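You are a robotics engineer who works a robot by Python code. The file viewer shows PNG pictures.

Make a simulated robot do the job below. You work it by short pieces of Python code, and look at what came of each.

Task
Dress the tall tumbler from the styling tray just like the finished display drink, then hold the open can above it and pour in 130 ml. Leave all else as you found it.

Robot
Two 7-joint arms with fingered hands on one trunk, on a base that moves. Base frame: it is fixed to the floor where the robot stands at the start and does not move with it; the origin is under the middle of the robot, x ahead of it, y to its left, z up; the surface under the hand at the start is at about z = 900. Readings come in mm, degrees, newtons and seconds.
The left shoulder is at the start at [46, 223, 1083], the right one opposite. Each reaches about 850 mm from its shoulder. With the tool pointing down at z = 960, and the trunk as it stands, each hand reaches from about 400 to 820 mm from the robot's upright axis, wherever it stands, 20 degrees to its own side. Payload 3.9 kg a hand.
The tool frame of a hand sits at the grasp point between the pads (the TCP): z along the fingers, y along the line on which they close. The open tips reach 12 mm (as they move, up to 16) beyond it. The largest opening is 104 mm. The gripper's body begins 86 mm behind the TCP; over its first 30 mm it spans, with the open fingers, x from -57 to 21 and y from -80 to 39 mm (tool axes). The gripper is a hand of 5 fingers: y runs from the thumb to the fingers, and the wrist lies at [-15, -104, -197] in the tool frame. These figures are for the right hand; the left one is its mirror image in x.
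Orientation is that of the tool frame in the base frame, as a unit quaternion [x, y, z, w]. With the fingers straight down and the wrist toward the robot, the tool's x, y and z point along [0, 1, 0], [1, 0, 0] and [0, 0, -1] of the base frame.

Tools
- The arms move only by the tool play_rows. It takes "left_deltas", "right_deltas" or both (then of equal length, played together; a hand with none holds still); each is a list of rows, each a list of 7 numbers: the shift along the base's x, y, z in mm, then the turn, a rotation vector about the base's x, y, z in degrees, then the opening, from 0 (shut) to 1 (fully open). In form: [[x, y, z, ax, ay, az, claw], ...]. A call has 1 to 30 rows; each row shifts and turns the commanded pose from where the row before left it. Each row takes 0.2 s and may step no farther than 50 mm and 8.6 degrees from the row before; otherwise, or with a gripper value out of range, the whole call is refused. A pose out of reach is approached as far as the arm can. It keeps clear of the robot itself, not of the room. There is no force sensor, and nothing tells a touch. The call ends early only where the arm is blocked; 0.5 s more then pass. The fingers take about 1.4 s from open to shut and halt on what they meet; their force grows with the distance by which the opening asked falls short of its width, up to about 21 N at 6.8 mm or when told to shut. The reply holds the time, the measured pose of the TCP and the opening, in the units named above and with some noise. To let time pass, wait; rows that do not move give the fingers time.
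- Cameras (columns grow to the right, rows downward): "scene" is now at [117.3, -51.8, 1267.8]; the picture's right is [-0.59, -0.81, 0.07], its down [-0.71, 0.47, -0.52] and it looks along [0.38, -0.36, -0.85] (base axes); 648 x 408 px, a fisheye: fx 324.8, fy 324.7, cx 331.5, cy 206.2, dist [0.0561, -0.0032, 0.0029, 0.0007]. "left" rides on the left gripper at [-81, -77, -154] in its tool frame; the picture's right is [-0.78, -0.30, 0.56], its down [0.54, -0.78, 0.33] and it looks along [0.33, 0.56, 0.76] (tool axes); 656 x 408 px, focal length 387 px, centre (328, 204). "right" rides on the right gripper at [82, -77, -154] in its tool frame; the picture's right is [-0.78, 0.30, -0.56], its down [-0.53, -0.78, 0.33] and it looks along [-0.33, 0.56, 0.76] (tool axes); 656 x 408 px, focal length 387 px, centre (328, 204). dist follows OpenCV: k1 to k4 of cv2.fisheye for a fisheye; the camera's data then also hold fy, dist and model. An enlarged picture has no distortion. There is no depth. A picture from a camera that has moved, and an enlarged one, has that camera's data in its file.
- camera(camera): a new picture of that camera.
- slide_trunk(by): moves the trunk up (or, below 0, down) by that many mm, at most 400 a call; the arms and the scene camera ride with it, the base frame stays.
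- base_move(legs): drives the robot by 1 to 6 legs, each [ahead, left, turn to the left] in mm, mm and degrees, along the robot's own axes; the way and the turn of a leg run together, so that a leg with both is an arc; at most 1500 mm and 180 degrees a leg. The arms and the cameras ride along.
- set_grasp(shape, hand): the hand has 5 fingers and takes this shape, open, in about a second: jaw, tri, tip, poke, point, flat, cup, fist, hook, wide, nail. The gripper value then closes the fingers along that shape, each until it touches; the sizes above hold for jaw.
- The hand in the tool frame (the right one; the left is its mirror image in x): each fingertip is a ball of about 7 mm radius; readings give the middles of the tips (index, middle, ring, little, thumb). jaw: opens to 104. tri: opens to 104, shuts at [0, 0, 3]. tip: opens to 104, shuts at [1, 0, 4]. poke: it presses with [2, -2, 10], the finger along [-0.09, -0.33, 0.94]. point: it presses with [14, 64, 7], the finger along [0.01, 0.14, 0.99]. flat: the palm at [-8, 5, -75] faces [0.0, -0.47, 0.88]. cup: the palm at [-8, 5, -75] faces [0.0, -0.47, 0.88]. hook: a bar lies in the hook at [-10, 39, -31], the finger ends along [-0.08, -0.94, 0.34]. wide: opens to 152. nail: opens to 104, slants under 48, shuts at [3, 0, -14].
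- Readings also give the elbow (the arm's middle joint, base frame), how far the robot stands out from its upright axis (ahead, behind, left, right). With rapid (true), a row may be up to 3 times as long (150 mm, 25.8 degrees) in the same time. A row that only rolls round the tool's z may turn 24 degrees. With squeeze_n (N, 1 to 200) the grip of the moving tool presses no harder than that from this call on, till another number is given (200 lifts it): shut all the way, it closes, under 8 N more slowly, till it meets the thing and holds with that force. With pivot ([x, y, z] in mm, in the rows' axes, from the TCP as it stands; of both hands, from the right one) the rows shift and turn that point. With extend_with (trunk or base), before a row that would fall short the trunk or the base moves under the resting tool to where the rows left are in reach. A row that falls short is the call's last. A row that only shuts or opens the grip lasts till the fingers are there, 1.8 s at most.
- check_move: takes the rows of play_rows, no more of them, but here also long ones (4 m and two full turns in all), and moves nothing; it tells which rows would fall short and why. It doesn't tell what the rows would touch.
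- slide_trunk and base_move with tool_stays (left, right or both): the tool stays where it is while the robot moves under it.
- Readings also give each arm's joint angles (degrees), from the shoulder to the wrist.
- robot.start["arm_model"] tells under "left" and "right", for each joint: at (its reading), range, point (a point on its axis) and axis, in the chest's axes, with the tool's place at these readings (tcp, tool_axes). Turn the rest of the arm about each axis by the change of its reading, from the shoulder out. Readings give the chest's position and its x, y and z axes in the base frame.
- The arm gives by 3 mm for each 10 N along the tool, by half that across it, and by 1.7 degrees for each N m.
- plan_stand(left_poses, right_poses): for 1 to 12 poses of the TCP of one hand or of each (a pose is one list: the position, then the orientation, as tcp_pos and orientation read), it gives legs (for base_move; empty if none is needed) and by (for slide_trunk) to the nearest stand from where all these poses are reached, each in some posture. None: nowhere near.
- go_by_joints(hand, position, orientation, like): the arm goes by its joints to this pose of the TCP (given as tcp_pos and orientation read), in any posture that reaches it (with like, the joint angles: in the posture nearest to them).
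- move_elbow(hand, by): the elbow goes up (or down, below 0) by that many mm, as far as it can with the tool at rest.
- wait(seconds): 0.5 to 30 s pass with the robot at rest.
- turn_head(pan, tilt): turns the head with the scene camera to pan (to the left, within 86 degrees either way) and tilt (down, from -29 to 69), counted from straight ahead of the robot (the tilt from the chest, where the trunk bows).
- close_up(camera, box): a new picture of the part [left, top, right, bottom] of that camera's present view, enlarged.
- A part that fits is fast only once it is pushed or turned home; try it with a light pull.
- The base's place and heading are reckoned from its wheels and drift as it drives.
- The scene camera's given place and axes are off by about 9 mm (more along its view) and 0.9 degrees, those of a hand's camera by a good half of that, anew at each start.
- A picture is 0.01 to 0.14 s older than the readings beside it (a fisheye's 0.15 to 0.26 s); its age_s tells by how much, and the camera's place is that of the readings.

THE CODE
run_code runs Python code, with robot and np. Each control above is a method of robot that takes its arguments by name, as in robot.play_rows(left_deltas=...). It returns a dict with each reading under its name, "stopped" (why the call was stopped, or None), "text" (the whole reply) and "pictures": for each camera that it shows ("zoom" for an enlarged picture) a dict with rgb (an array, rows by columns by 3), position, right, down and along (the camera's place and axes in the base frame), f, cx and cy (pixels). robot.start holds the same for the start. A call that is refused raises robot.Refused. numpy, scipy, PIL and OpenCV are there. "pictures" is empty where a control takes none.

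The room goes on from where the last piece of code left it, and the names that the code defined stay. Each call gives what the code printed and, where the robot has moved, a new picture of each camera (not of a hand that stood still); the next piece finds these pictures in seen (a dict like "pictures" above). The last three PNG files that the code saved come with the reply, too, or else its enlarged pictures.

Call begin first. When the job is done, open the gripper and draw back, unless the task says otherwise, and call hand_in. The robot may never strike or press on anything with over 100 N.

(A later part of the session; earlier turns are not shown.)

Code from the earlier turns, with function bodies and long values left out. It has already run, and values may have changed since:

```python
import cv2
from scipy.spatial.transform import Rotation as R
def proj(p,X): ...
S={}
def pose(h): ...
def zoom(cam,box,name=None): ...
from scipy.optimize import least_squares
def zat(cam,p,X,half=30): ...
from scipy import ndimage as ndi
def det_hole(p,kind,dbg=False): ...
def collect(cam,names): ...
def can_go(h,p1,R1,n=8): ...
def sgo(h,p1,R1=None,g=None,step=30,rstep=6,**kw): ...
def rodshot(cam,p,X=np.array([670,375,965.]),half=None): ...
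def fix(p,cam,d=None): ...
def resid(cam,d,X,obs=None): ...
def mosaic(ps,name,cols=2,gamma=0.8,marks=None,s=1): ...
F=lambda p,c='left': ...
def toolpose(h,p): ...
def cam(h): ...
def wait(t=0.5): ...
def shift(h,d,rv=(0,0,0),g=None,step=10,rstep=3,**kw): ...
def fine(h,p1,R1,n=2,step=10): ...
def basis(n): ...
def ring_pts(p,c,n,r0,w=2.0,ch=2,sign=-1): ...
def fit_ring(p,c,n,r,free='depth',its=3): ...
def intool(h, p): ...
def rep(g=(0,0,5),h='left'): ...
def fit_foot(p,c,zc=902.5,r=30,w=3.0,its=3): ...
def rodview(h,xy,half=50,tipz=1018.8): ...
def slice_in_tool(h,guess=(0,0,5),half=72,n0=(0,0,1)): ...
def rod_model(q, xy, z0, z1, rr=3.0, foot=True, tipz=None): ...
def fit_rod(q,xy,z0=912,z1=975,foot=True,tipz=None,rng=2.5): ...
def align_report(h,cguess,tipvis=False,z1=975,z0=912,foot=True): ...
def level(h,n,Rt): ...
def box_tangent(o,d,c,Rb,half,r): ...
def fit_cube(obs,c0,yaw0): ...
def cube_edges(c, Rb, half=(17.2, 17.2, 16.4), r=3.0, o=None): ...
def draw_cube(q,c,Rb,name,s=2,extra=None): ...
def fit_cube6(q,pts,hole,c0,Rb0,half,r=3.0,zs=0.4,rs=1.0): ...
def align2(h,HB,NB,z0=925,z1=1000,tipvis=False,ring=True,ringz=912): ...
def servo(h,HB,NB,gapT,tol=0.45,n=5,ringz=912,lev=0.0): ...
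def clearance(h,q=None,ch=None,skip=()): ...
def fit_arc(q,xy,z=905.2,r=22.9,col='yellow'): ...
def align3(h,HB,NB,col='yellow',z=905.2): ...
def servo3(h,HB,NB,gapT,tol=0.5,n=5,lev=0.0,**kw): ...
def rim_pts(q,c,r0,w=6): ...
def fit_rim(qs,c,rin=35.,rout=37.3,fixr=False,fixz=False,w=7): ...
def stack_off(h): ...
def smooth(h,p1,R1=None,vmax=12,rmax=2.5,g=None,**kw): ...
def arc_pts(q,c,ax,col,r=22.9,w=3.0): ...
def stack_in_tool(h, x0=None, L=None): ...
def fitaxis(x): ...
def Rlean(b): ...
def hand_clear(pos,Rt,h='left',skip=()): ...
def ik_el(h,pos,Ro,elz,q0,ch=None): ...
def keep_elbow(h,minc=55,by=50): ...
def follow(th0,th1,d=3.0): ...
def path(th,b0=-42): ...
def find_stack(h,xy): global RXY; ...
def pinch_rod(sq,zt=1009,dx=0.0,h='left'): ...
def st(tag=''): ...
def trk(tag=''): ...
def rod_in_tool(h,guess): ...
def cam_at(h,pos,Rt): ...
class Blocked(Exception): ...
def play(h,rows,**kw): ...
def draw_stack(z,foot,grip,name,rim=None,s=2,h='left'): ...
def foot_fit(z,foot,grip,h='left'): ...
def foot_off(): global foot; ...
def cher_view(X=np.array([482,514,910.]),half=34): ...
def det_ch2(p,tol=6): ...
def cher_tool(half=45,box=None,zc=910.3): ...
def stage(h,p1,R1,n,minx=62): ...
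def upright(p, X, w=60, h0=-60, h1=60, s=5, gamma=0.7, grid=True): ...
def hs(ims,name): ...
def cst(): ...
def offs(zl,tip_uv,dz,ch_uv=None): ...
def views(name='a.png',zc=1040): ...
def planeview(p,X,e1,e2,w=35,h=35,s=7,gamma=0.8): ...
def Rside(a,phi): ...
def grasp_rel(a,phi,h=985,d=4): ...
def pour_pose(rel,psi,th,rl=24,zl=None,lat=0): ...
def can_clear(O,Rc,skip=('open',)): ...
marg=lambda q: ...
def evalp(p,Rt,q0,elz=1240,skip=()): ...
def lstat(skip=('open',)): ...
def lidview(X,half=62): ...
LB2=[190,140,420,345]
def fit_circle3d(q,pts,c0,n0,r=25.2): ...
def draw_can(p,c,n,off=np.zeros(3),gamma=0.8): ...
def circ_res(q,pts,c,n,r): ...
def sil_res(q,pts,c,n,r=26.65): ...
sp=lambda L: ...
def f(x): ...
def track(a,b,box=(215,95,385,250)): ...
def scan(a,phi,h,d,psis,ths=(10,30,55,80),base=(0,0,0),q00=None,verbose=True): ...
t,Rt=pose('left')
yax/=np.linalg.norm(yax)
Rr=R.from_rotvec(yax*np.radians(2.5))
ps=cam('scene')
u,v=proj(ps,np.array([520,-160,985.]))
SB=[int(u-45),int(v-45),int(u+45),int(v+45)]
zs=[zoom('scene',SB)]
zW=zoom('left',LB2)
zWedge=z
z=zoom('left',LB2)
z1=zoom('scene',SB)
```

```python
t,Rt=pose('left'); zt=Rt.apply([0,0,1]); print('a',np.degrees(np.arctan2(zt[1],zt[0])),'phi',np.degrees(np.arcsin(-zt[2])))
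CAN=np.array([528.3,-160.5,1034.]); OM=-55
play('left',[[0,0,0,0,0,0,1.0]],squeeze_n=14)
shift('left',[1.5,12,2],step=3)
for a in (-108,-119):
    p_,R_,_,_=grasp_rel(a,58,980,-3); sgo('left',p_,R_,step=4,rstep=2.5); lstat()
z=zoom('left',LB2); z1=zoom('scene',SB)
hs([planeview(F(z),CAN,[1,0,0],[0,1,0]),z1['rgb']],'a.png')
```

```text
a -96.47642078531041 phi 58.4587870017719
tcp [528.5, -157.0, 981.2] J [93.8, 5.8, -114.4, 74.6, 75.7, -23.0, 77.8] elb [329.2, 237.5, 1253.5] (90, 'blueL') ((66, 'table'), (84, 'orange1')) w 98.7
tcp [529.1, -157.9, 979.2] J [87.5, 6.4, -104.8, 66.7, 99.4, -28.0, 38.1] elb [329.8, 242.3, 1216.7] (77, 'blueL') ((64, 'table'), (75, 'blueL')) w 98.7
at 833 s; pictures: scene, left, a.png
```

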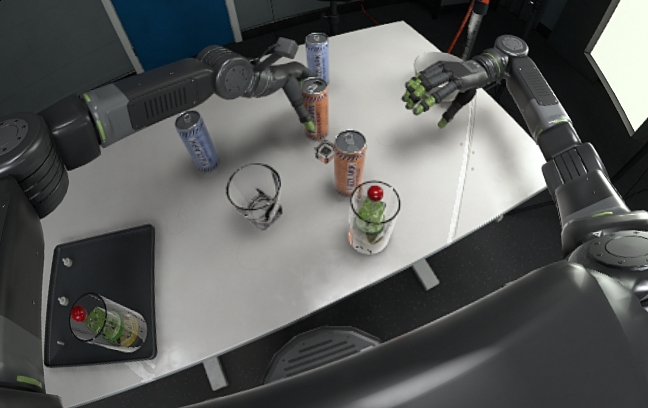

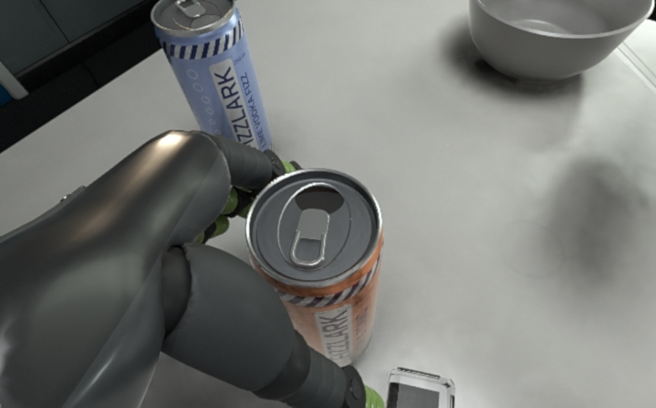

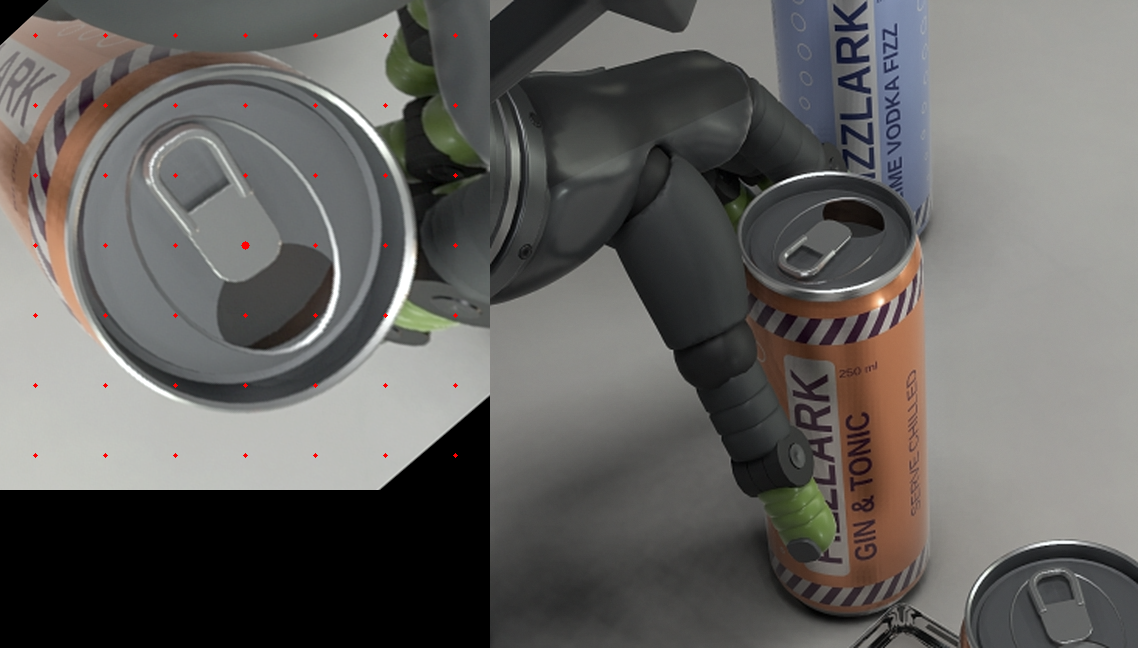

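```python
CAN=np.array([527.7,-159.4,1034.]); OM=-57
p_,R_,_,_=grasp_rel(-119,58,977.5,8); sgo('left',p_,R_,step=2.5,rstep=2); lstat()
zO=zoom('left',LB2); TB=(255,105,400,265)
play('left',[[0,0,0,0,0,0,0.8],[0,0,0,0,0,0,0.62]],squeeze_n=4)
play('left',[[0,0,0,0,0,0,0.0]],squeeze_n=4); wait(0.5); z1=zoom('left',LB2); print(S['left_grip_width'],S['left_fingertips'],track(zO,z1))
play('left',[[0,0,0,0,0,0,0.0]]*3,squeeze_n=14); wait(2); z2=zoom('left',LB2); print(S['left_grip_width'],S['left_fingertips'],track(zO,z2))
mosaic([zWedge,zO,z1,z2],'a.png',2)
```

```text
tcp [522.7, -167.2, 978.3] J [87.8, 5.3, -105.6, 67.0, 97.8, -27.3, 40.7] elb [330.9, 236.5, 1218.3] (81, 'blueL') ((63, 'table'), (82, 'blueL')) w 98.7
37.6 [[-5.8, 22.6, 4.3], [11.2, 27.7, 4.0], [27.7, 24.6, 0.7], [42.8, 22.7, -12.6], [-1.6, -29.8, 3.1]] (np.float32(1.4), np.float32(3.2), 0.93)
37.4 [[-5.8, 22.0, 4.1], [11.2, 27.7, 4.0], [28.3, 25.1, -0.3], [43.0, 21.2, -12.1], [-0.4, -29.3, 3.4]] (np.float32(-2.8), np.float32(1.5), 0.93)
at 842 s; pictures: scene, left, a.png
```

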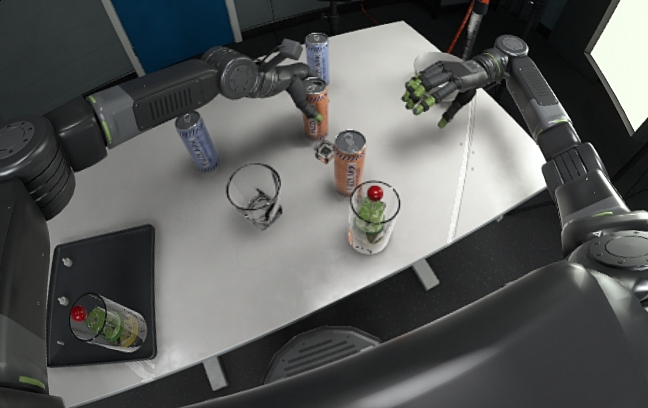

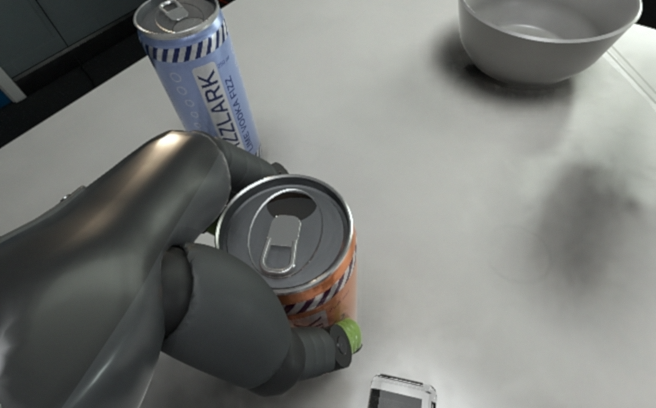

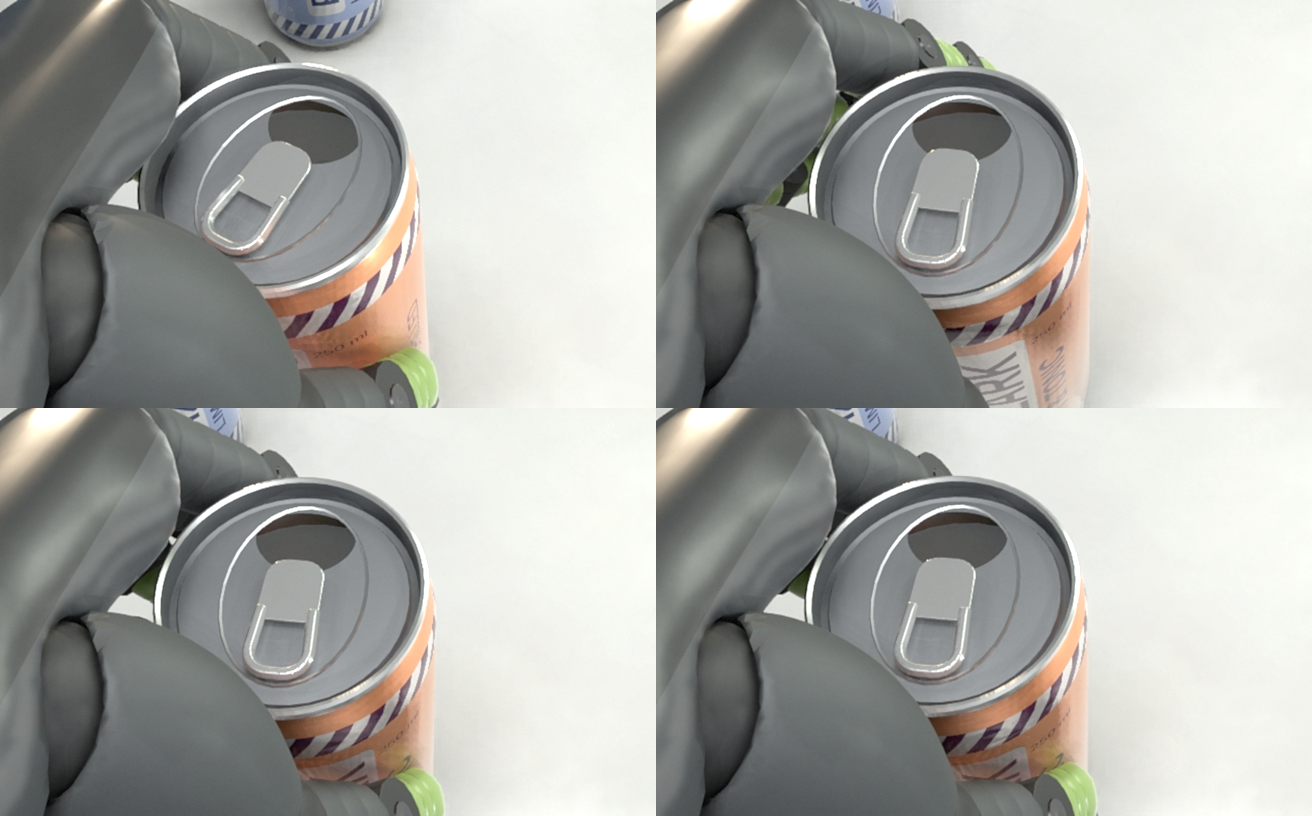

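```python
GR2=pose('left'); zG=z2
t0,R0=toolpose('left',zO)
REF=dict(z=zO,lid=R0.inv().apply(CAN-t0),Rc=R0.inv()*R.from_euler('z',OM,degrees=True)); print(REF['lid'])
shift('left',[0,0,12],step=2.5); z=zoom('left',LB2); print(S['t'],track(zO,z),S['left_grip_width'])
for k in range(6):
    wait(3); z=zoom('left',LB2); tr=track(zO,z); print(S['t'],tr,S['left_grip_width'])
    if np.hypot(tr[0],tr[1])>35: break
print(S['left_fingertips']); z1=zoom('scene',SB)
mosaic([zO,z,z1],'a.png',2)
```

```text
[-22.83  -2.43 -52.34]
843.2 (np.float32(-38.3), np.float32(16.9), 0.67) 35.3
846.2 (np.float32(-38.4), np.float32(16.9), 0.67) 35.3
[[-5.1, 20.9, 3.8], [11.2, 27.7, 4.0], [26.1, 25.9, 0.5], [43.0, 21.2, -12.1], [0.4, -28.3, 3.1]]
at 846 s; pictures: scene, left, a.png
```

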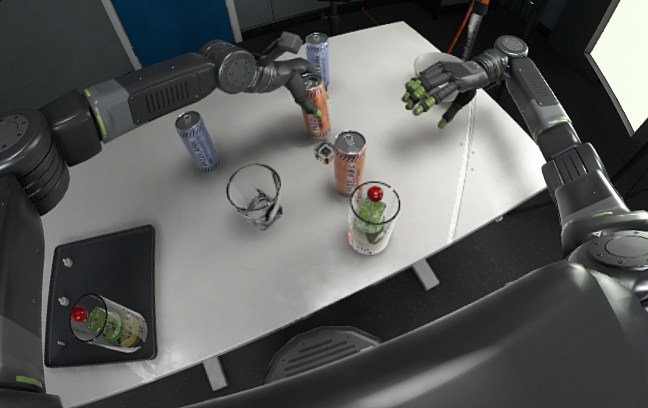

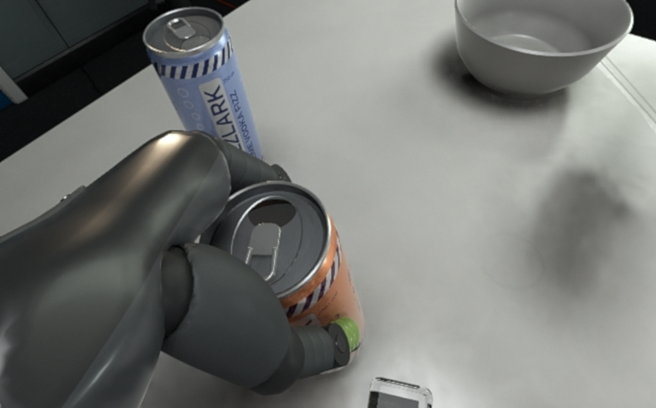

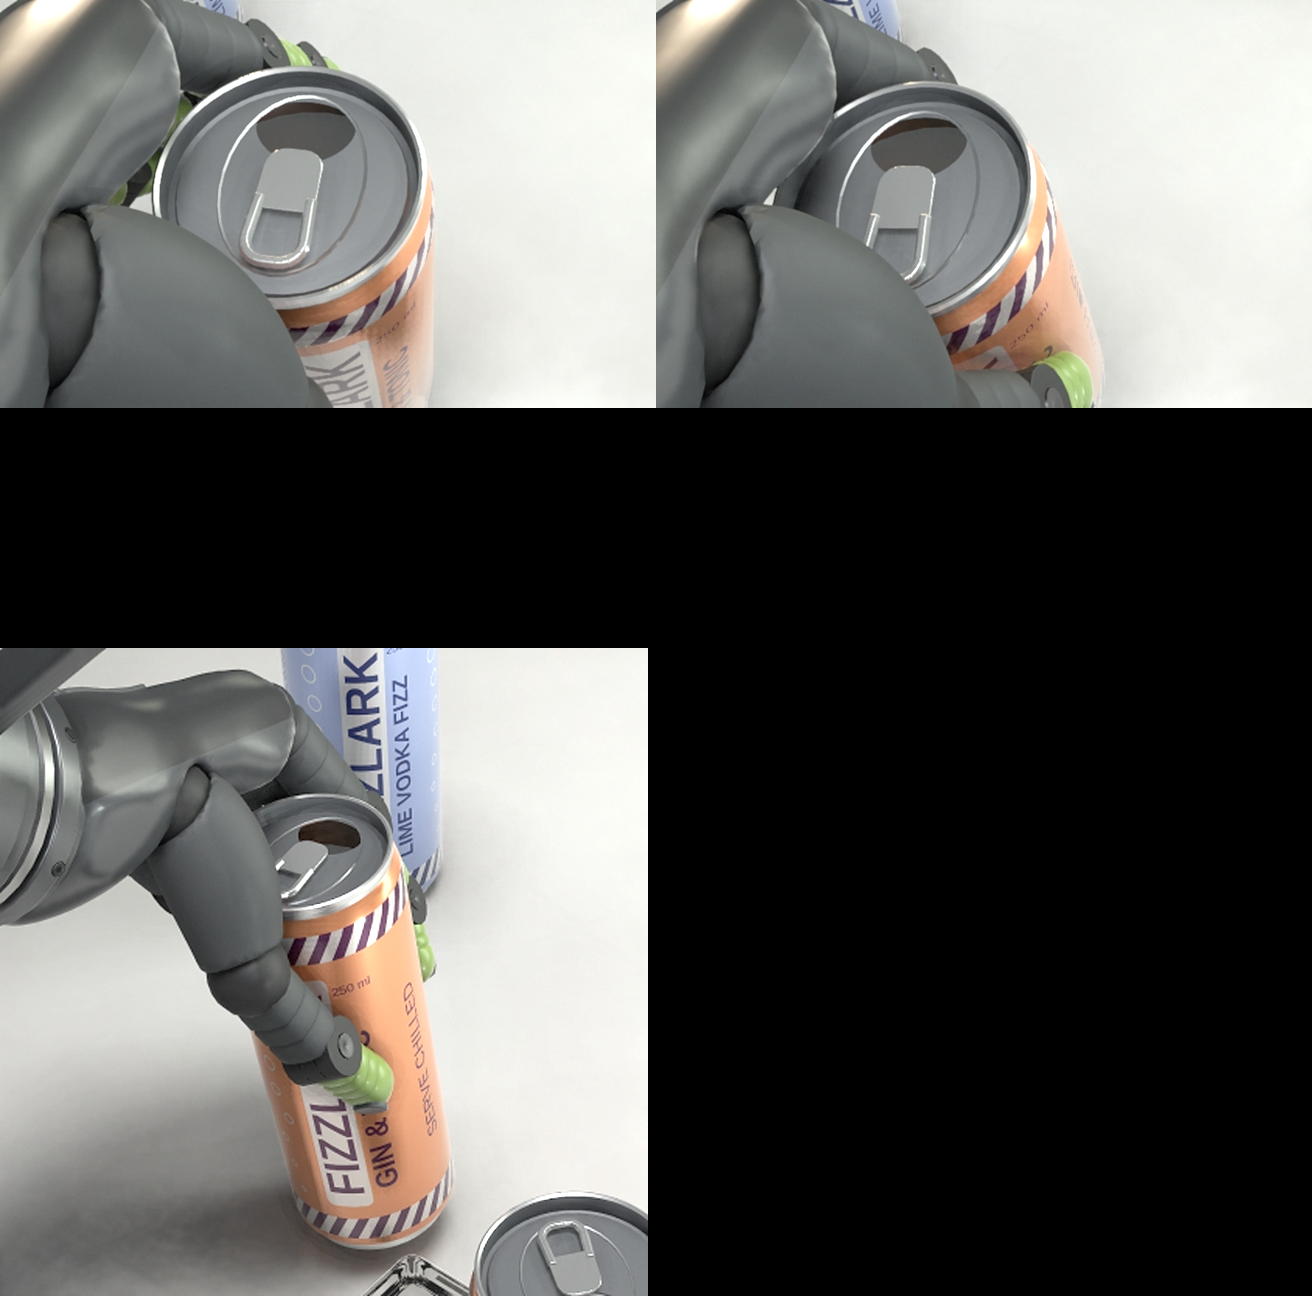

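```python
def snap(p,pts,nrm,w=5):
    g=cv2.GaussianBlur(p['rgb'].astype(np.float32),(0,0),0.8); out=[]
    for (u,v),n_ in zip(pts,nrm):
        n_=np.array(n_,float); n_/=np.linalg.norm(n_); tt=np.array([-n_[1],n_[0]]); s=np.arange(-w,w+0.01,0.25)
        prof=np.mean([[ndi.map_coordinates(g[...,c_],[v-0.5+s*n_[1]+k*tt[1],u-0.5+s*n_[0]+k*tt[0]],order=1) for c_ in range(3)] for k in (-2,0,2)],0)
        d=np.linalg.norm(np.gradient(prof,axis=1),axis=0); i=np.argmax(d); out.append((u+s[i]*n_[0],v+s[i]*n_[1]))
    return out
zH=z; zS=z1
lidL=sp([(870,92),(915,82),(960,88),(1000,108),(1025,140)]); lidLn=sp([(1036,180),(1030,225),(1008,265),(975,297),(940,316)])
silL=snap(zH,sp([(1052,190),(1061,220),(1070,250),(1079,280),(1088,310),(1096,340)]),[(1,-0.3)]*6,6)
s2=lambda L:[(u,v-648) for u,v in L]
lidS=s2([(290,798),(325,794),(360,803),(385,825),(394,855),(383,885),(355,908),(315,919)])
silS=snap(zS,s2([(424,1000),(432,1050),(441,1100),(449,1150),(258,1065),(268,1105),(278,1150),(288,1195)]),[(1,-0.2)]*8,7)
qH=F(zH); t,Rt=toolpose('left',zH)
def f(x):
    c=x[:3]; n=np.array([x[3],x[4],1]); n/=np.linalg.norm(n); off=x[5:8]
    return np.r_[circ_res(qH,lidL,c,n,25.2),circ_res(qH,lidLn,c-n*1,n,25.2),sil_res(qH,silL,c,n,26.6)*2,circ_res(zS,lidS,c+off,n,25.2),sil_res(zS,silS,c+off,n,26.6),((c-t)@n-56)*0.3]
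s=least_squares(f,np.r_[530,-155,1045,0.03,0.1,-10,0,0]); c=s.x[:3]; n=np.array([s.x[3],s.x[4],1]); n/=np.linalg.norm(n); off=s.x[5:8]
print(np.round(c,1),np.round(n,3),np.degrees(np.arccos(n[2])),np.round(off,1),np.round(s.fun,1))
LID_T=Rt.inv().apply(c-t); AX_T=Rt.inv().apply(n); print('lid in tool',np.round(LID_T,1),'axis in tool',np.round(AX_T,3),'TCP below lid',(c-t)@n,'axis at TCP',np.round(LID_T-AX_T*(LID_T@AX_T),1))
e1=np.cross([0,1,0],n); e1/=np.linalg.norm(e1); e2=np.cross(n,e1)
hs([draw_can(qH,c,n),draw_can(zS,c,n,off),planeview(qH,c-4.5*n,e1,e2,30,30)],'a.png')
```

```text
[ 531.8 -150.7 1041.6] [0.03 0.12 0.99] 7.015151783049606 [-12.1  -2.1  -4.1] [-0.2 -0.2 -0.3  0.1  0.3  0.4  0.3 -0.  -0.3 -0.6 -0.3 -1.6  0.5 -0.4  1.   0.6  0.6  0.8  0.2 -0.5  0.1  1.1  1.2 -0.4 -0.2 -0.4 -0.6 -1.  -0.3
 -0.6 -0.5  0.5 -0.6]
lid in tool [-12.8  -0.2 -53.5] axis in tool [-0.43 -0.03 -0.9 ] TCP below lid 53.8443630467143 axis at TCP [10.1  1.3 -4.8]
at 846 s; pictures: a.png
```

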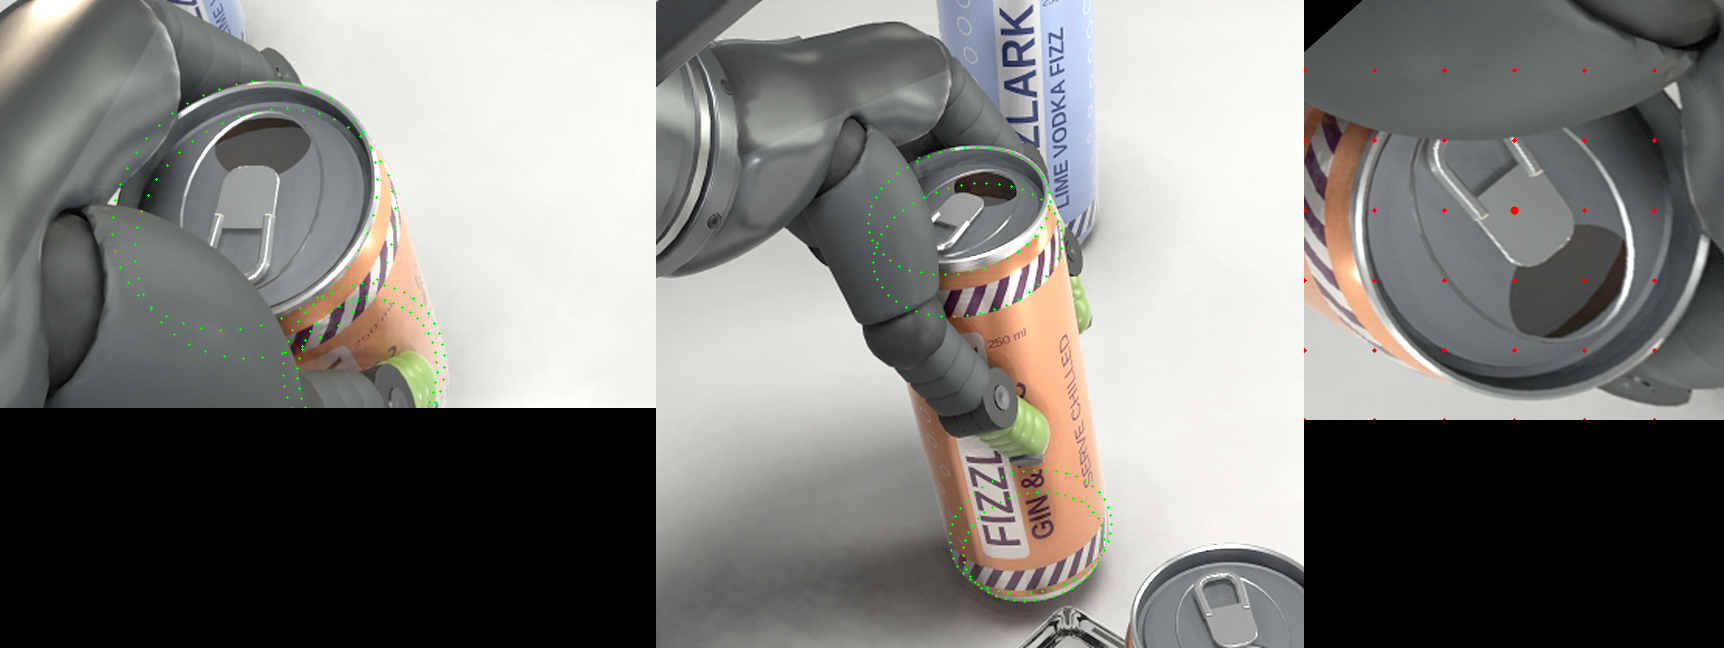

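```python
ex=np.cos(np.radians(-53))*e1+np.sin(np.radians(-53))*e2
RC_T=Rt.inv()*R.from_matrix(np.c_[ex,np.cross(n,ex),n])
def tool_for(O,Rc):
    Rt=Rc*RC_T.inv(); return np.array(O,float)-Rt.apply(LID_T),Rt
def can_now():
    t,Rt=pose('left'); return t+Rt.apply(LID_T),Rt*RC_T
def cstat():
    O,Rc=can_now(); z=zoom('left',LB2); ax=Rc.apply([0,0,1]); ex=Rc.apply([1,0,0])
    print('t',S['t'],'lid',np.round(O,1),'tilt %.1f dir %.0f'%(np.degrees(np.arccos(ax[2])),np.degrees(np.arctan2(ax[1],ax[0]))),'open yaw %.0f'%np.degrees(np.arctan2(ex[1],ex[0])),'trk',np.round(track(zH,z,(200,110,345,250)),1),'w',S['left_grip_width'],'J',np.round(S['left_joint angles']),'elb',np.round(S['left_elbow']),clearance('left',skip=('open',)))
    return z
Z=lambda y:R.from_euler('z',y,degrees=True)
smooth('left',*tool_for((530,-155,1100),Z(-53)),vmax=8,rmax=1.5); cstat()
smooth('left',*tool_for((520,-145,1210),Z(-40)),vmax=10,rmax=1.5); cstat()
smooth('left',*tool_for((440,-110,1205),Z(0)),vmax=8,rmax=2.5); z=cstat()
pr=cam('right'); O,Rc=can_now(); print(np.round(proj(pr,O)),np.round(proj(pr,O-[0,0,134])))
mosaic([pr],'a.png',1,s=1.5)
```

```text
t 848.7 lid [ 531.3 -155.  1099.7] tilt 0.2 dir -73 open yaw -53 trk [-2.   0.8  0.9] w 34.7 J [  98.    4. -106.   69.   98.  -36.   45.] elb [ 328.  231. 1278.] (156, 'display')
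t 852.5 lid [ 519.2 -143.4 1210.8] tilt 0.3 dir 104 open yaw -40 trk [-5.8  3.4  0.9] w 34.4 J [ 114.    6. -107.   77.   97.  -42.   68.] elb [ 309.  240. 1370.] (195, 'display')
t 857.7 lid [ 440.4 -111.2 1202.8] tilt 0.3 dir -74 open yaw -0 trk [-18.   11.9   0.7] w 34.6 J [ 132.   -1. -116.  100.   84.  -60.  137.] elb [ 252.  199. 1452.] (216, 'display')
[472.  36.] [384. 145.]
at 858 s; pictures: scene, left, a.png
```

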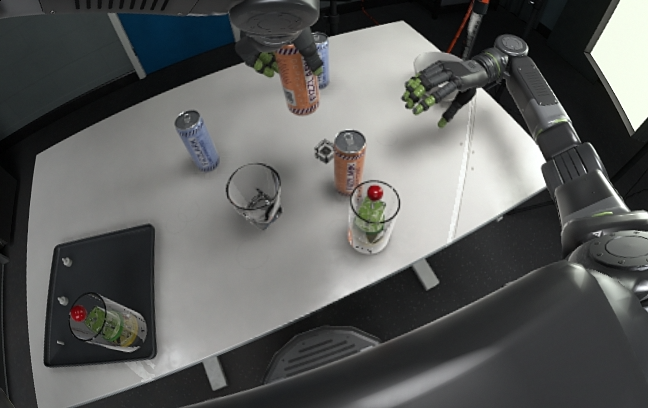

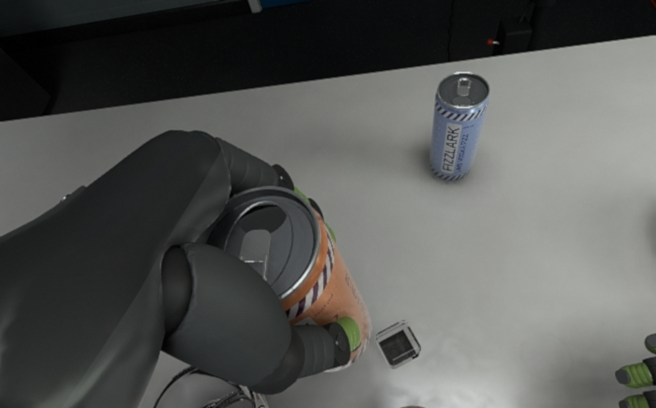

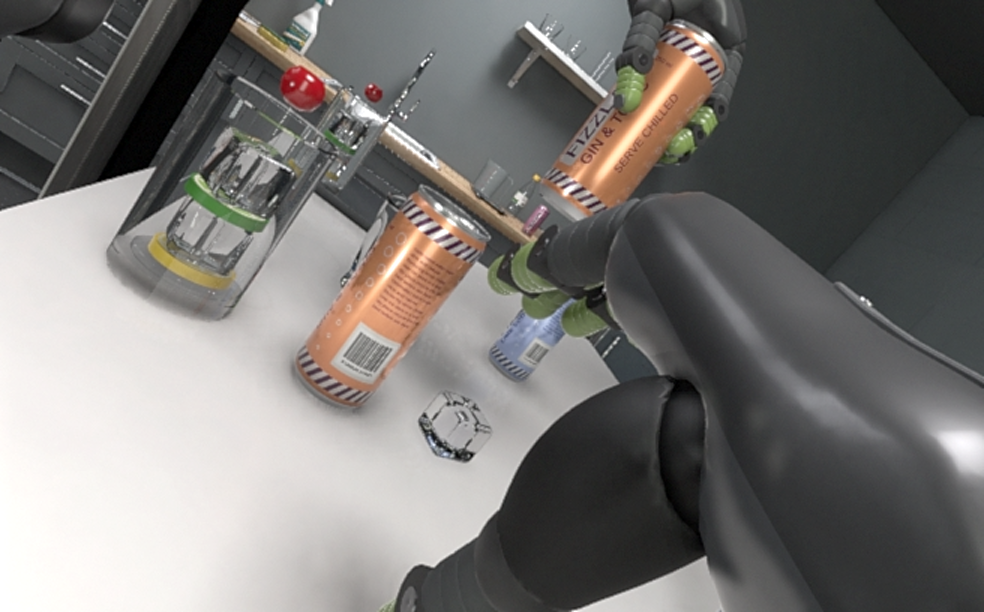

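```python
smooth('left',*tool_for((525,-150,1190),Z(-48)),vmax=10,rmax=3.5); cstat()
smooth('left',*tool_for((536,-160,1052),Z(-55)),vmax=12,rmax=1.5); zI=cstat(); zS=zoom('scene',SB)
mosaic([zI,zS],'a.png',2); print(S['left_fingertips'])
```

```text
t 862.1 lid [ 526.3 -149.5 1191.6] tilt 0.2 dir 49 open yaw -48 trk [-27.1  15.8   0.6] w 35.6 J [ 109.    6. -105.   73.  102.  -42.   54.] elb [ 316.  236. 1340.] (184, 'display')
t 866.0 lid [ 536.8 -159.7 1052.2] tilt 0.0 dir -100 open yaw -55 trk [-27.8  17.    0.6] w 34.3 J [  92.    2. -107.   65.   99.  -33.   39.] elb [ 332.  216. 1242.] (116, 'blueL')
[[-6.3, 18.8, 4.0], [11.5, 26.7, 3.0], [27.4, 23.9, -0.1], [43.0, 21.2, -12.1], [0.7, -28.4, 3.0]]
at 866 s; pictures: scene, left, a.png
```

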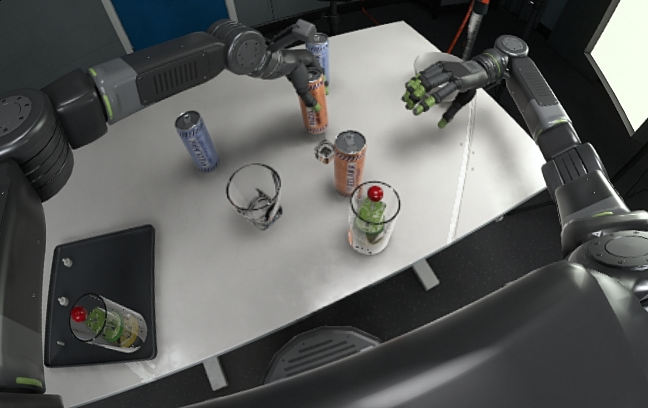

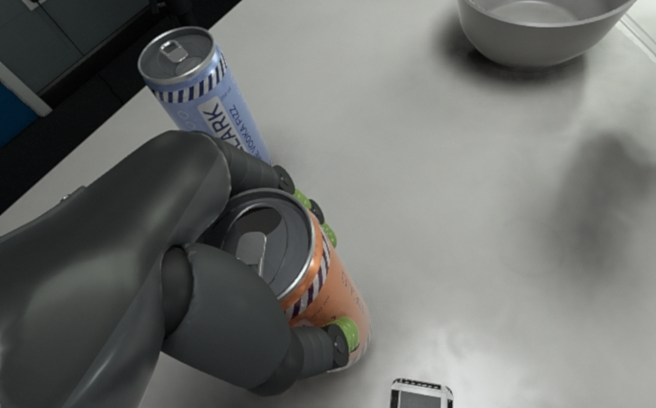

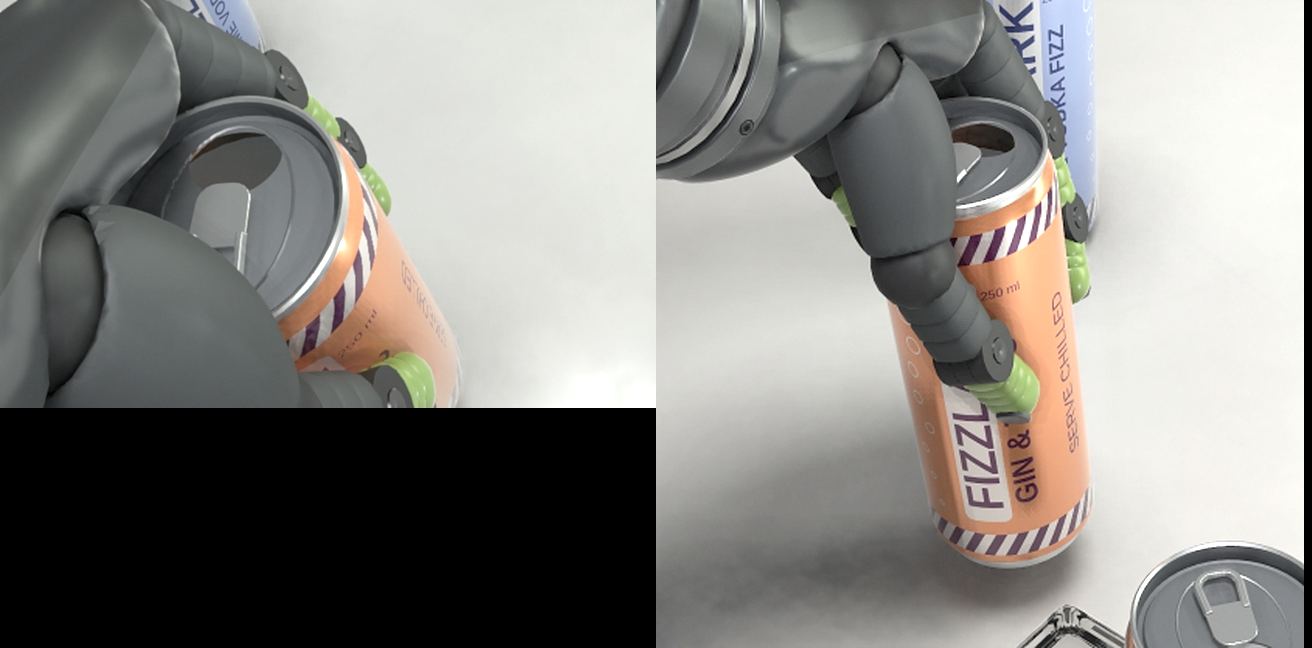

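```python
lidL=[(195,106),(240,96),(285,104),(320,127),(342,165)]; lidLn=[(349,205),(340,250),(315,288),(283,316)]
silL=snap(zI,[(395,222),(410,248),(425,275),(440,303),(452,328)],[(1,-0.5)]*5,6)
lidS=sp([(945,101),(975,97),(1010,103),(1038,125),(1049,155),(1040,183),(1010,208),(965,220)])
silS=snap(zS,sp([(1075,330),(1081,380),(1087,430),(1091,470),(893,340),(905,390),(915,440),(926,490)]),[(1,-0.15)]*8,7)
qH=F(zI); t,Rt=toolpose('left',zI)
s=least_squares(f,np.r_[540,-155,1050,0.03,0.1,-10,0,0]); c=s.x[:3]; n=np.array([s.x[3],s.x[4],1]); n/=np.linalg.norm(n); off=s.x[5:8]
print(np.round(c,1),np.round(n,3),np.degrees(np.arccos(n[2])),np.round(off,1),np.round(s.fun,1))
print('lid in tool',np.round(Rt.inv().apply(c-t),1),'axis in tool',np.round(Rt.inv().apply(n),3),'TCP below lid',(c-t)@n)
hs([draw_can(qH,c,n),draw_can(zS,c,n,off)],'a.png')
```

```text
[ 539.2 -156.2 1050.2] [0.02 0.07 1.  ] 4.1921146113199 [-8.5 -0.6 -6.2] [-0.5 -0.3 -0.4 -0.2 -0.1  0.1  0.2 -0.3 -0.8  0.1  0.2  0.3  0.  -0.2 -0.3  0.4  0.6 -0.4 -0.2  0.5  0.6 -0.3 -0.2 -0.1 -0.1 -0.4  0.2  0.3 -0.1
 -0.6 -0.9]
lid in tool [ -6.7  -0.5 -54.2] axis in tool [-0.36 -0.05 -0.93] TCP below lid 52.99476119906451
at 866 s; pictures: a.png
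```

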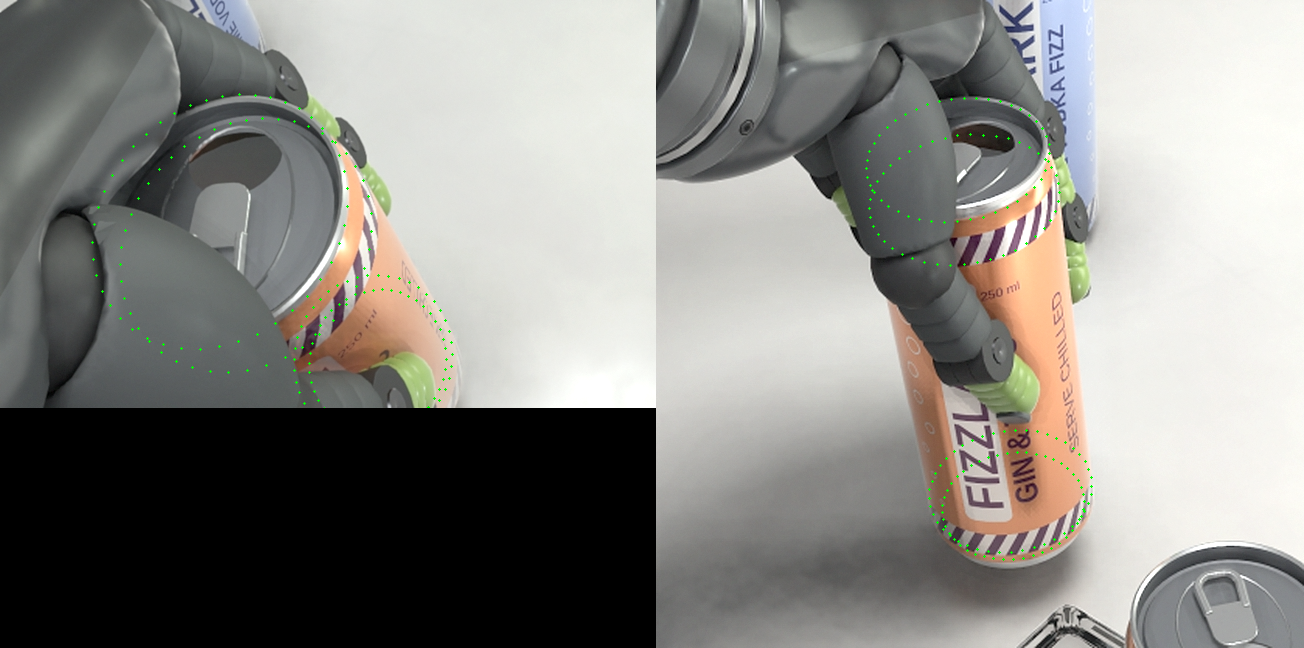

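```python
botS=sp([(975,561),(1005,568),(1040,564),(1070,548)])
f2=lambda x:np.r_[f(x),circ_res(zS,botS,x[:3]+x[5:8]-133*np.array([x[3],x[4],1])/np.linalg.norm([x[3],x[4],1]),np.array([x[3],x[4],1])/np.linalg.norm([x[3],x[4],1]),23.5)*0.5]
s=least_squares(f2,s.x); c=s.x[:3]; n=np.array([s.x[3],s.x[4],1]); n/=np.linalg.norm(n); off=s.x[5:8]
print(np.round(c,1),np.round(n,3),np.degrees(np.arccos(n[2])),np.round(off,1),np.round(s.fun,1))
cI,nI=c,n
for can in ((534,-164),(540,-178)):
  CAN=np.array([*can,1034.])
  for a in (-95,-100,-105):
    for phi,h in ((20,975),(25,970),(30,968)):
        p_,R_,_,_=grasp_rel(a,phi,h,0); q,e=ik_el('left',p_,R_,1160,np.array([78,13,-102,77,30,-14,123.]))
        print(can,a,phi,h,round(e),np.round(q),clearance('left',q,skip=('open',)),hand_clear(p_,R_,skip=('open',))[1])
OM=-55
scan(-100,25,970,0,(-55,-65,-75,-85),ths=(10,30,55,76,90))
```

```text
[ 538.8 -155.9 1051. ] [0.04 0.07 1.  ] 4.270620810272642 [-14.5   0.7  -2. ] [-0.3 -0.2 -0.3 -0.1 -0.   0.2  0.3 -0.2 -0.7  0.2  0.2  0.3 -0.1 -0.4 -0.   0.7  0.7 -0.7 -0.6  0.2  0.7 -0.  -0.6 -0.5 -0.5 -0.8 -0.2 -0.2 -0.7
 -1.2 -0.6 -0.   0.2  0.5  0.7]
(534, -164) -95 20 975 0 [ 69.  15. -96.  75. -20.  -8. 172.] (4, 'short') (4, 'short')
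(534, -164) -95 25 970 0 [  75.   13. -105.   76.  -14.  -11.  172.] (7, 'short') (7, 'short')
(534, -164) -95 30 968 0 [  77.   13. -105.   77.    9.  -13.  148.] (15, 'short') (15, 'short')
(534, -164) -100 20 975 0 [  77.   12. -110.   71.   89.   10.   73.] (2, 'blueL') (2, 'blueL')
(534, -164) -100 25 970 0 [  75.   13. -103.   72.  -17.   -2.  172.] (6, 'blueL') (6, 'blueL')
(534, -164) -100 30 968 0 [  77.   12. -104.   73.   31.   -6.  123.] (13, 'blueL') (13, 'blueL')
(534, -164) -105 20 975 0 [  77.   11. -110.   66.   46.   13.  116.] (-16, 'blueL') (-16, 'blueL')
(534, -164) -105 25 970 0 [  77.   11. -107.   67.   23.    7.  134.] (-11, 'blueL') (-11, 'blueL')
(534, -164) -105 30 968 0 [  77.   12. -104.   69.  132.   -5.   21.] (-2, 'blueL') (-2, 'blueL')
(540, -178) -95 20 975 0 [ 69.  12. -96.  72. -19.  -7. 172.] (4, 'short') (4, 'short')
(540, -178) -95 25 970 0 [  75.   11. -105.   73.  -14.  -10.  172.] (9, 'short') (9, 'short')
(540, -178) -95 30 968 0 [  77.   10. -105.   73.   11.  -12.  147.] (17, 'short') (17, 'short')
(540, -178) -100 20 975 0 [  78.    9. -111.   67.   86.   10.   78.] (5, 'blueL') (6, 'blueL')
(540, -178) -100 25 970 0 [  75.   10. -103.   68.  -17.   -1.  172.] (9, 'blueL') (10, 'blueL')
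(540, -178) -100 30 968 0 [  77.   10. -105.   70.   37.   -5.  118.] (17, 'blueL') (18, 'blueL')
(540, -178) -105 20 975 0 [  78.    8. -111.   62.   45.   13.  118.] (-12, 'blueL') (-10, 'blueL')
(540, -178) -105 25 970 0 [  77.    8. -108.   63.   22.    8.  137.] (-7, 'blueL') (-5, 'blueL')
(540, -178) -105 30 968 0 [  77.    9. -104.   65.  139.   -6.   14.] (3, 'blueL') (4, 'blueL')
a -100 phi 25 psi -55 score -43
a -100 phi 25 psi -65 score -7
a -100 phi 25 psi -75 score 7
     10 0 7 [ 47.  40. -64. 137.  59. -49.  81.] [ 245.  133. 1156.] [ 201.  419. 1065.]
     30 0 16 [ 63.  27. -77. 128.  61. -64.  92.] [ 264.   61. 1173.] [ 273.  356. 1106.]
     55 0 26 [ 91.  16. -92. 118.  87. -72.  99.] [ 282.   -6. 1230.] [ 325.  294. 1241.]
     76 0 26 [103.   3. -98. 103. 107. -83.  95.] [ 302.  -80. 1257.] [ 326.  218. 1307.]
     90 0 16 [ 106.   -7. -102.   90.  117.  -94.   91.] [ 316. -134. 1259.] [ 316.  162. 1323.]
a -100 phi 25 psi -85 score 14
     10 0 17 [ 52.  39. -65. 127.  81. -47.  59.] [ 297.  133. 1156.] [ 218.  416. 1082.]
     30 0 23 [ 66.  27. -77. 121.  74. -61.  74.] [ 304.   58. 1173.] [ 280.  355. 1119.]
     55 0 32 [ 90.  16. -91. 112.  91. -73.  83.] [ 310.  -11. 1230.] [ 326.  291. 1237.]
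     76 0 24 [103.   1. -99.  99. 107. -85.  83.] [ 316.  -88. 1257.] [ 326.  211. 1306.]
     90 0 14 [ 107.   -9. -103.   87.  115.  -95.   80.] [ 321. -144. 1259.] [ 313.  152. 1326.]
at 866 s; pictures: none, as the robot has not moved
```

```python
t,Rt=pose('left'); Oc,Rc_old=can_now()
axo=Rc_old.apply([0,0,1]); k=np.cross(axo,nI); Rfix=R.from_rotvec(k/np.linalg.norm(k)*np.arcsin(np.linalg.norm(k)))
LID_T=Rt.inv().apply(cI-t); RC_T=Rt.inv()*Rfix*Rc_old; zH=zI
smooth('left',*tool_for((538,-170,1042),Z(-56)),vmax=4,rmax=1.2); cstat()
zs=[zoom('scene',SB)]
for k in range(4):
    shift('left',[0,0,-2.3],step=1.2); z=cstat(); zs.append(zoom('scene',SB))
    a_=track(zs[0],zs[-1],(290,480,440,570)); b_=track(zs[0],zs[-1],(520,555,600,625)); print('   foot shift',round(a_[1]-b_[1],1))
mosaic([zs[0],zs[-1]],'a.png',2)
```

```text
t 867.5 lid [ 537.3 -169.3 1042.9] tilt 0.2 dir 103 open yaw -56 trk [-0.8  0.2  1. ] w 34.3 J [  92.   -1. -108.   62.   97.  -34.   39.] elb [ 332.  197. 1247.] (122, 'blueL')
t 868.3 lid [ 536.9 -170.5 1039.7] tilt 0.2 dir 103 open yaw -56 trk [-0.2  0.1  1. ] w 34.9 J [  92.   -1. -108.   62.   97.  -34.   39.] elb [ 331.  197. 1241.] (120, 'blueL')
   foot shift 4.8
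t 868.9 lid [ 536.7 -169.  1038.5] tilt 0.2 dir 103 open yaw -56 trk [ 6.1 -2.   0.8] w 35.3 J [  92.   -1. -108.   62.   97.  -34.   39.] elb [ 332.  195. 1244.] (119, 'blueL')
   foot shift 5.4
t 869.7 lid [ 536.7 -168.8 1036.5] tilt 0.2 dir 103 open yaw -56 trk [ 4.9 -1.8  0.9] w 35.4 J [  92.   -1. -108.   62.   97.  -34.   39.] elb [ 331.  197. 1241.] (118, 'blueL')
   foot shift 16.7
t 870.5 lid [ 536.6 -170.4 1034.7] tilt 0.2 dir 103 open yaw -56 trk [ 4.  -1.6  0.9] w 35.4 J [  90.   -1. -106.   62.   94.  -35.   39.] elb [ 331.  200. 1232.] (115, 'blueL')
   foot shift 20.7
at 871 s; pictures: scene, left, a.png
```

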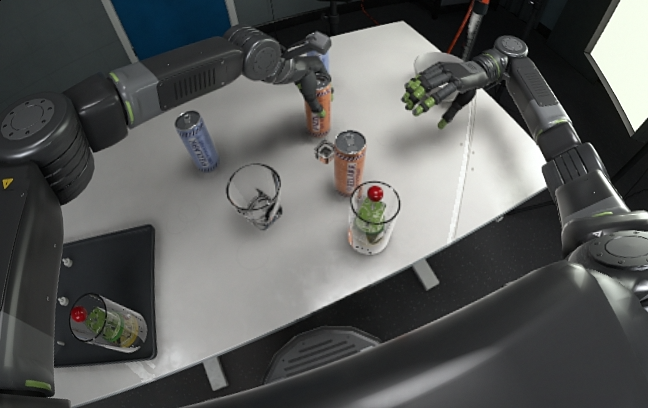

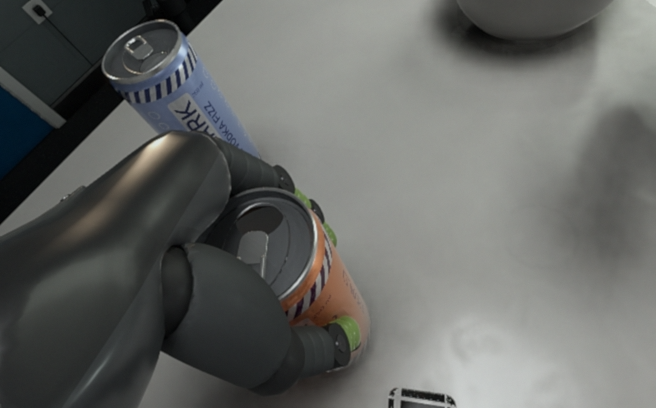

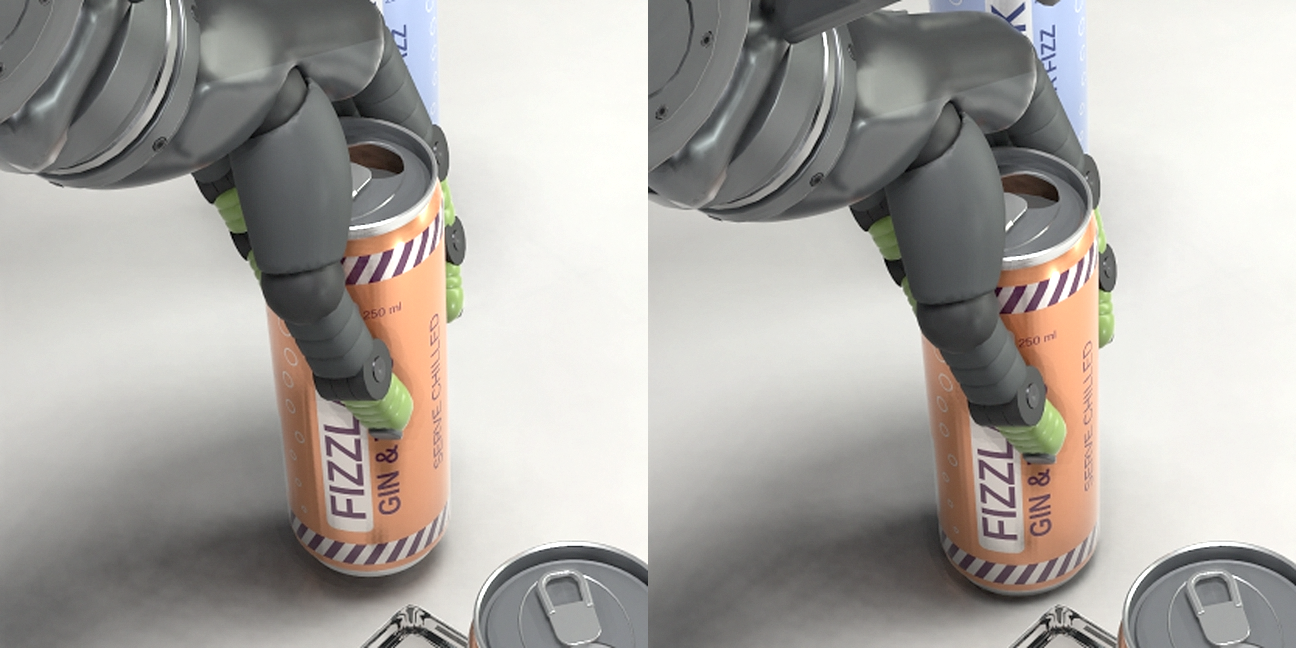

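```python
shift('left',[0,0,-1.2],step=1.2); cstat()
play('left',[[0,0,0,0,0,0,0.0]]*2,squeeze_n=4); cstat()
play('left',[[0,0,0,0,0,0,g] for g in (0.42,0.46,0.5,0.54,0.58,0.62)]+[[0,0.5,1,0,0,0,g] for g in (0.68,0.75,0.82)]); wait(0.5); cstat()
z1=zoom('scene',SB)
t,Rt=pose('left'); shift('left',Rt.apply([0,0,-95]),g=0.85,step=6); lstat(())
z2=zoom('scene',SB); p=cam('left'); z=zat('left',F(p),np.array([537,-170,1034.]),55)
hs([z1['rgb'],z2['rgb'],planeview(F(z),[537,-170,1034],[1,0,0],[0,1,0])],'a.png')
```

```text
t 871.0 lid [ 536.8 -169.9 1032.7] tilt 0.3 dir 130 open yaw -56 trk [ 4.8 -2.2  0.9] w 35.4 J [  90.   -1. -106.   61.   94.  -35.   39.] elb [ 331.  197. 1233.] (113, 'blueL')
t 871.9 lid [ 537.  -169.7 1033.2] tilt 0.3 dir 130 open yaw -56 trk [ 1.6 -1.2  0.9] w 36.8 J [  90.   -1. -106.   61.   94.  -35.   39.] elb [ 331.  197. 1233.] (114, 'blueL')
t 876.3 lid [ 536.3 -168.9 1036.1] tilt 0.2 dir 136 open yaw -56 trk [18.7 13.   0.7] w 82.9 J [  90.   -1. -106.   62.   94.  -36.   39.] elb [ 332.  202. 1233.] (115, 'blueL')
tcp [548.3, -150.8, 1069.7] J [96.3, 3.5, -98.1, 62.3, 99.0, -45.2, 33.2] elb [329.5, 222.7, 1272.9] (151, 'display') ((154, 'table'), (22, 'open')) w 86.1
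at 880 s; pictures: scene, left, a.png
```

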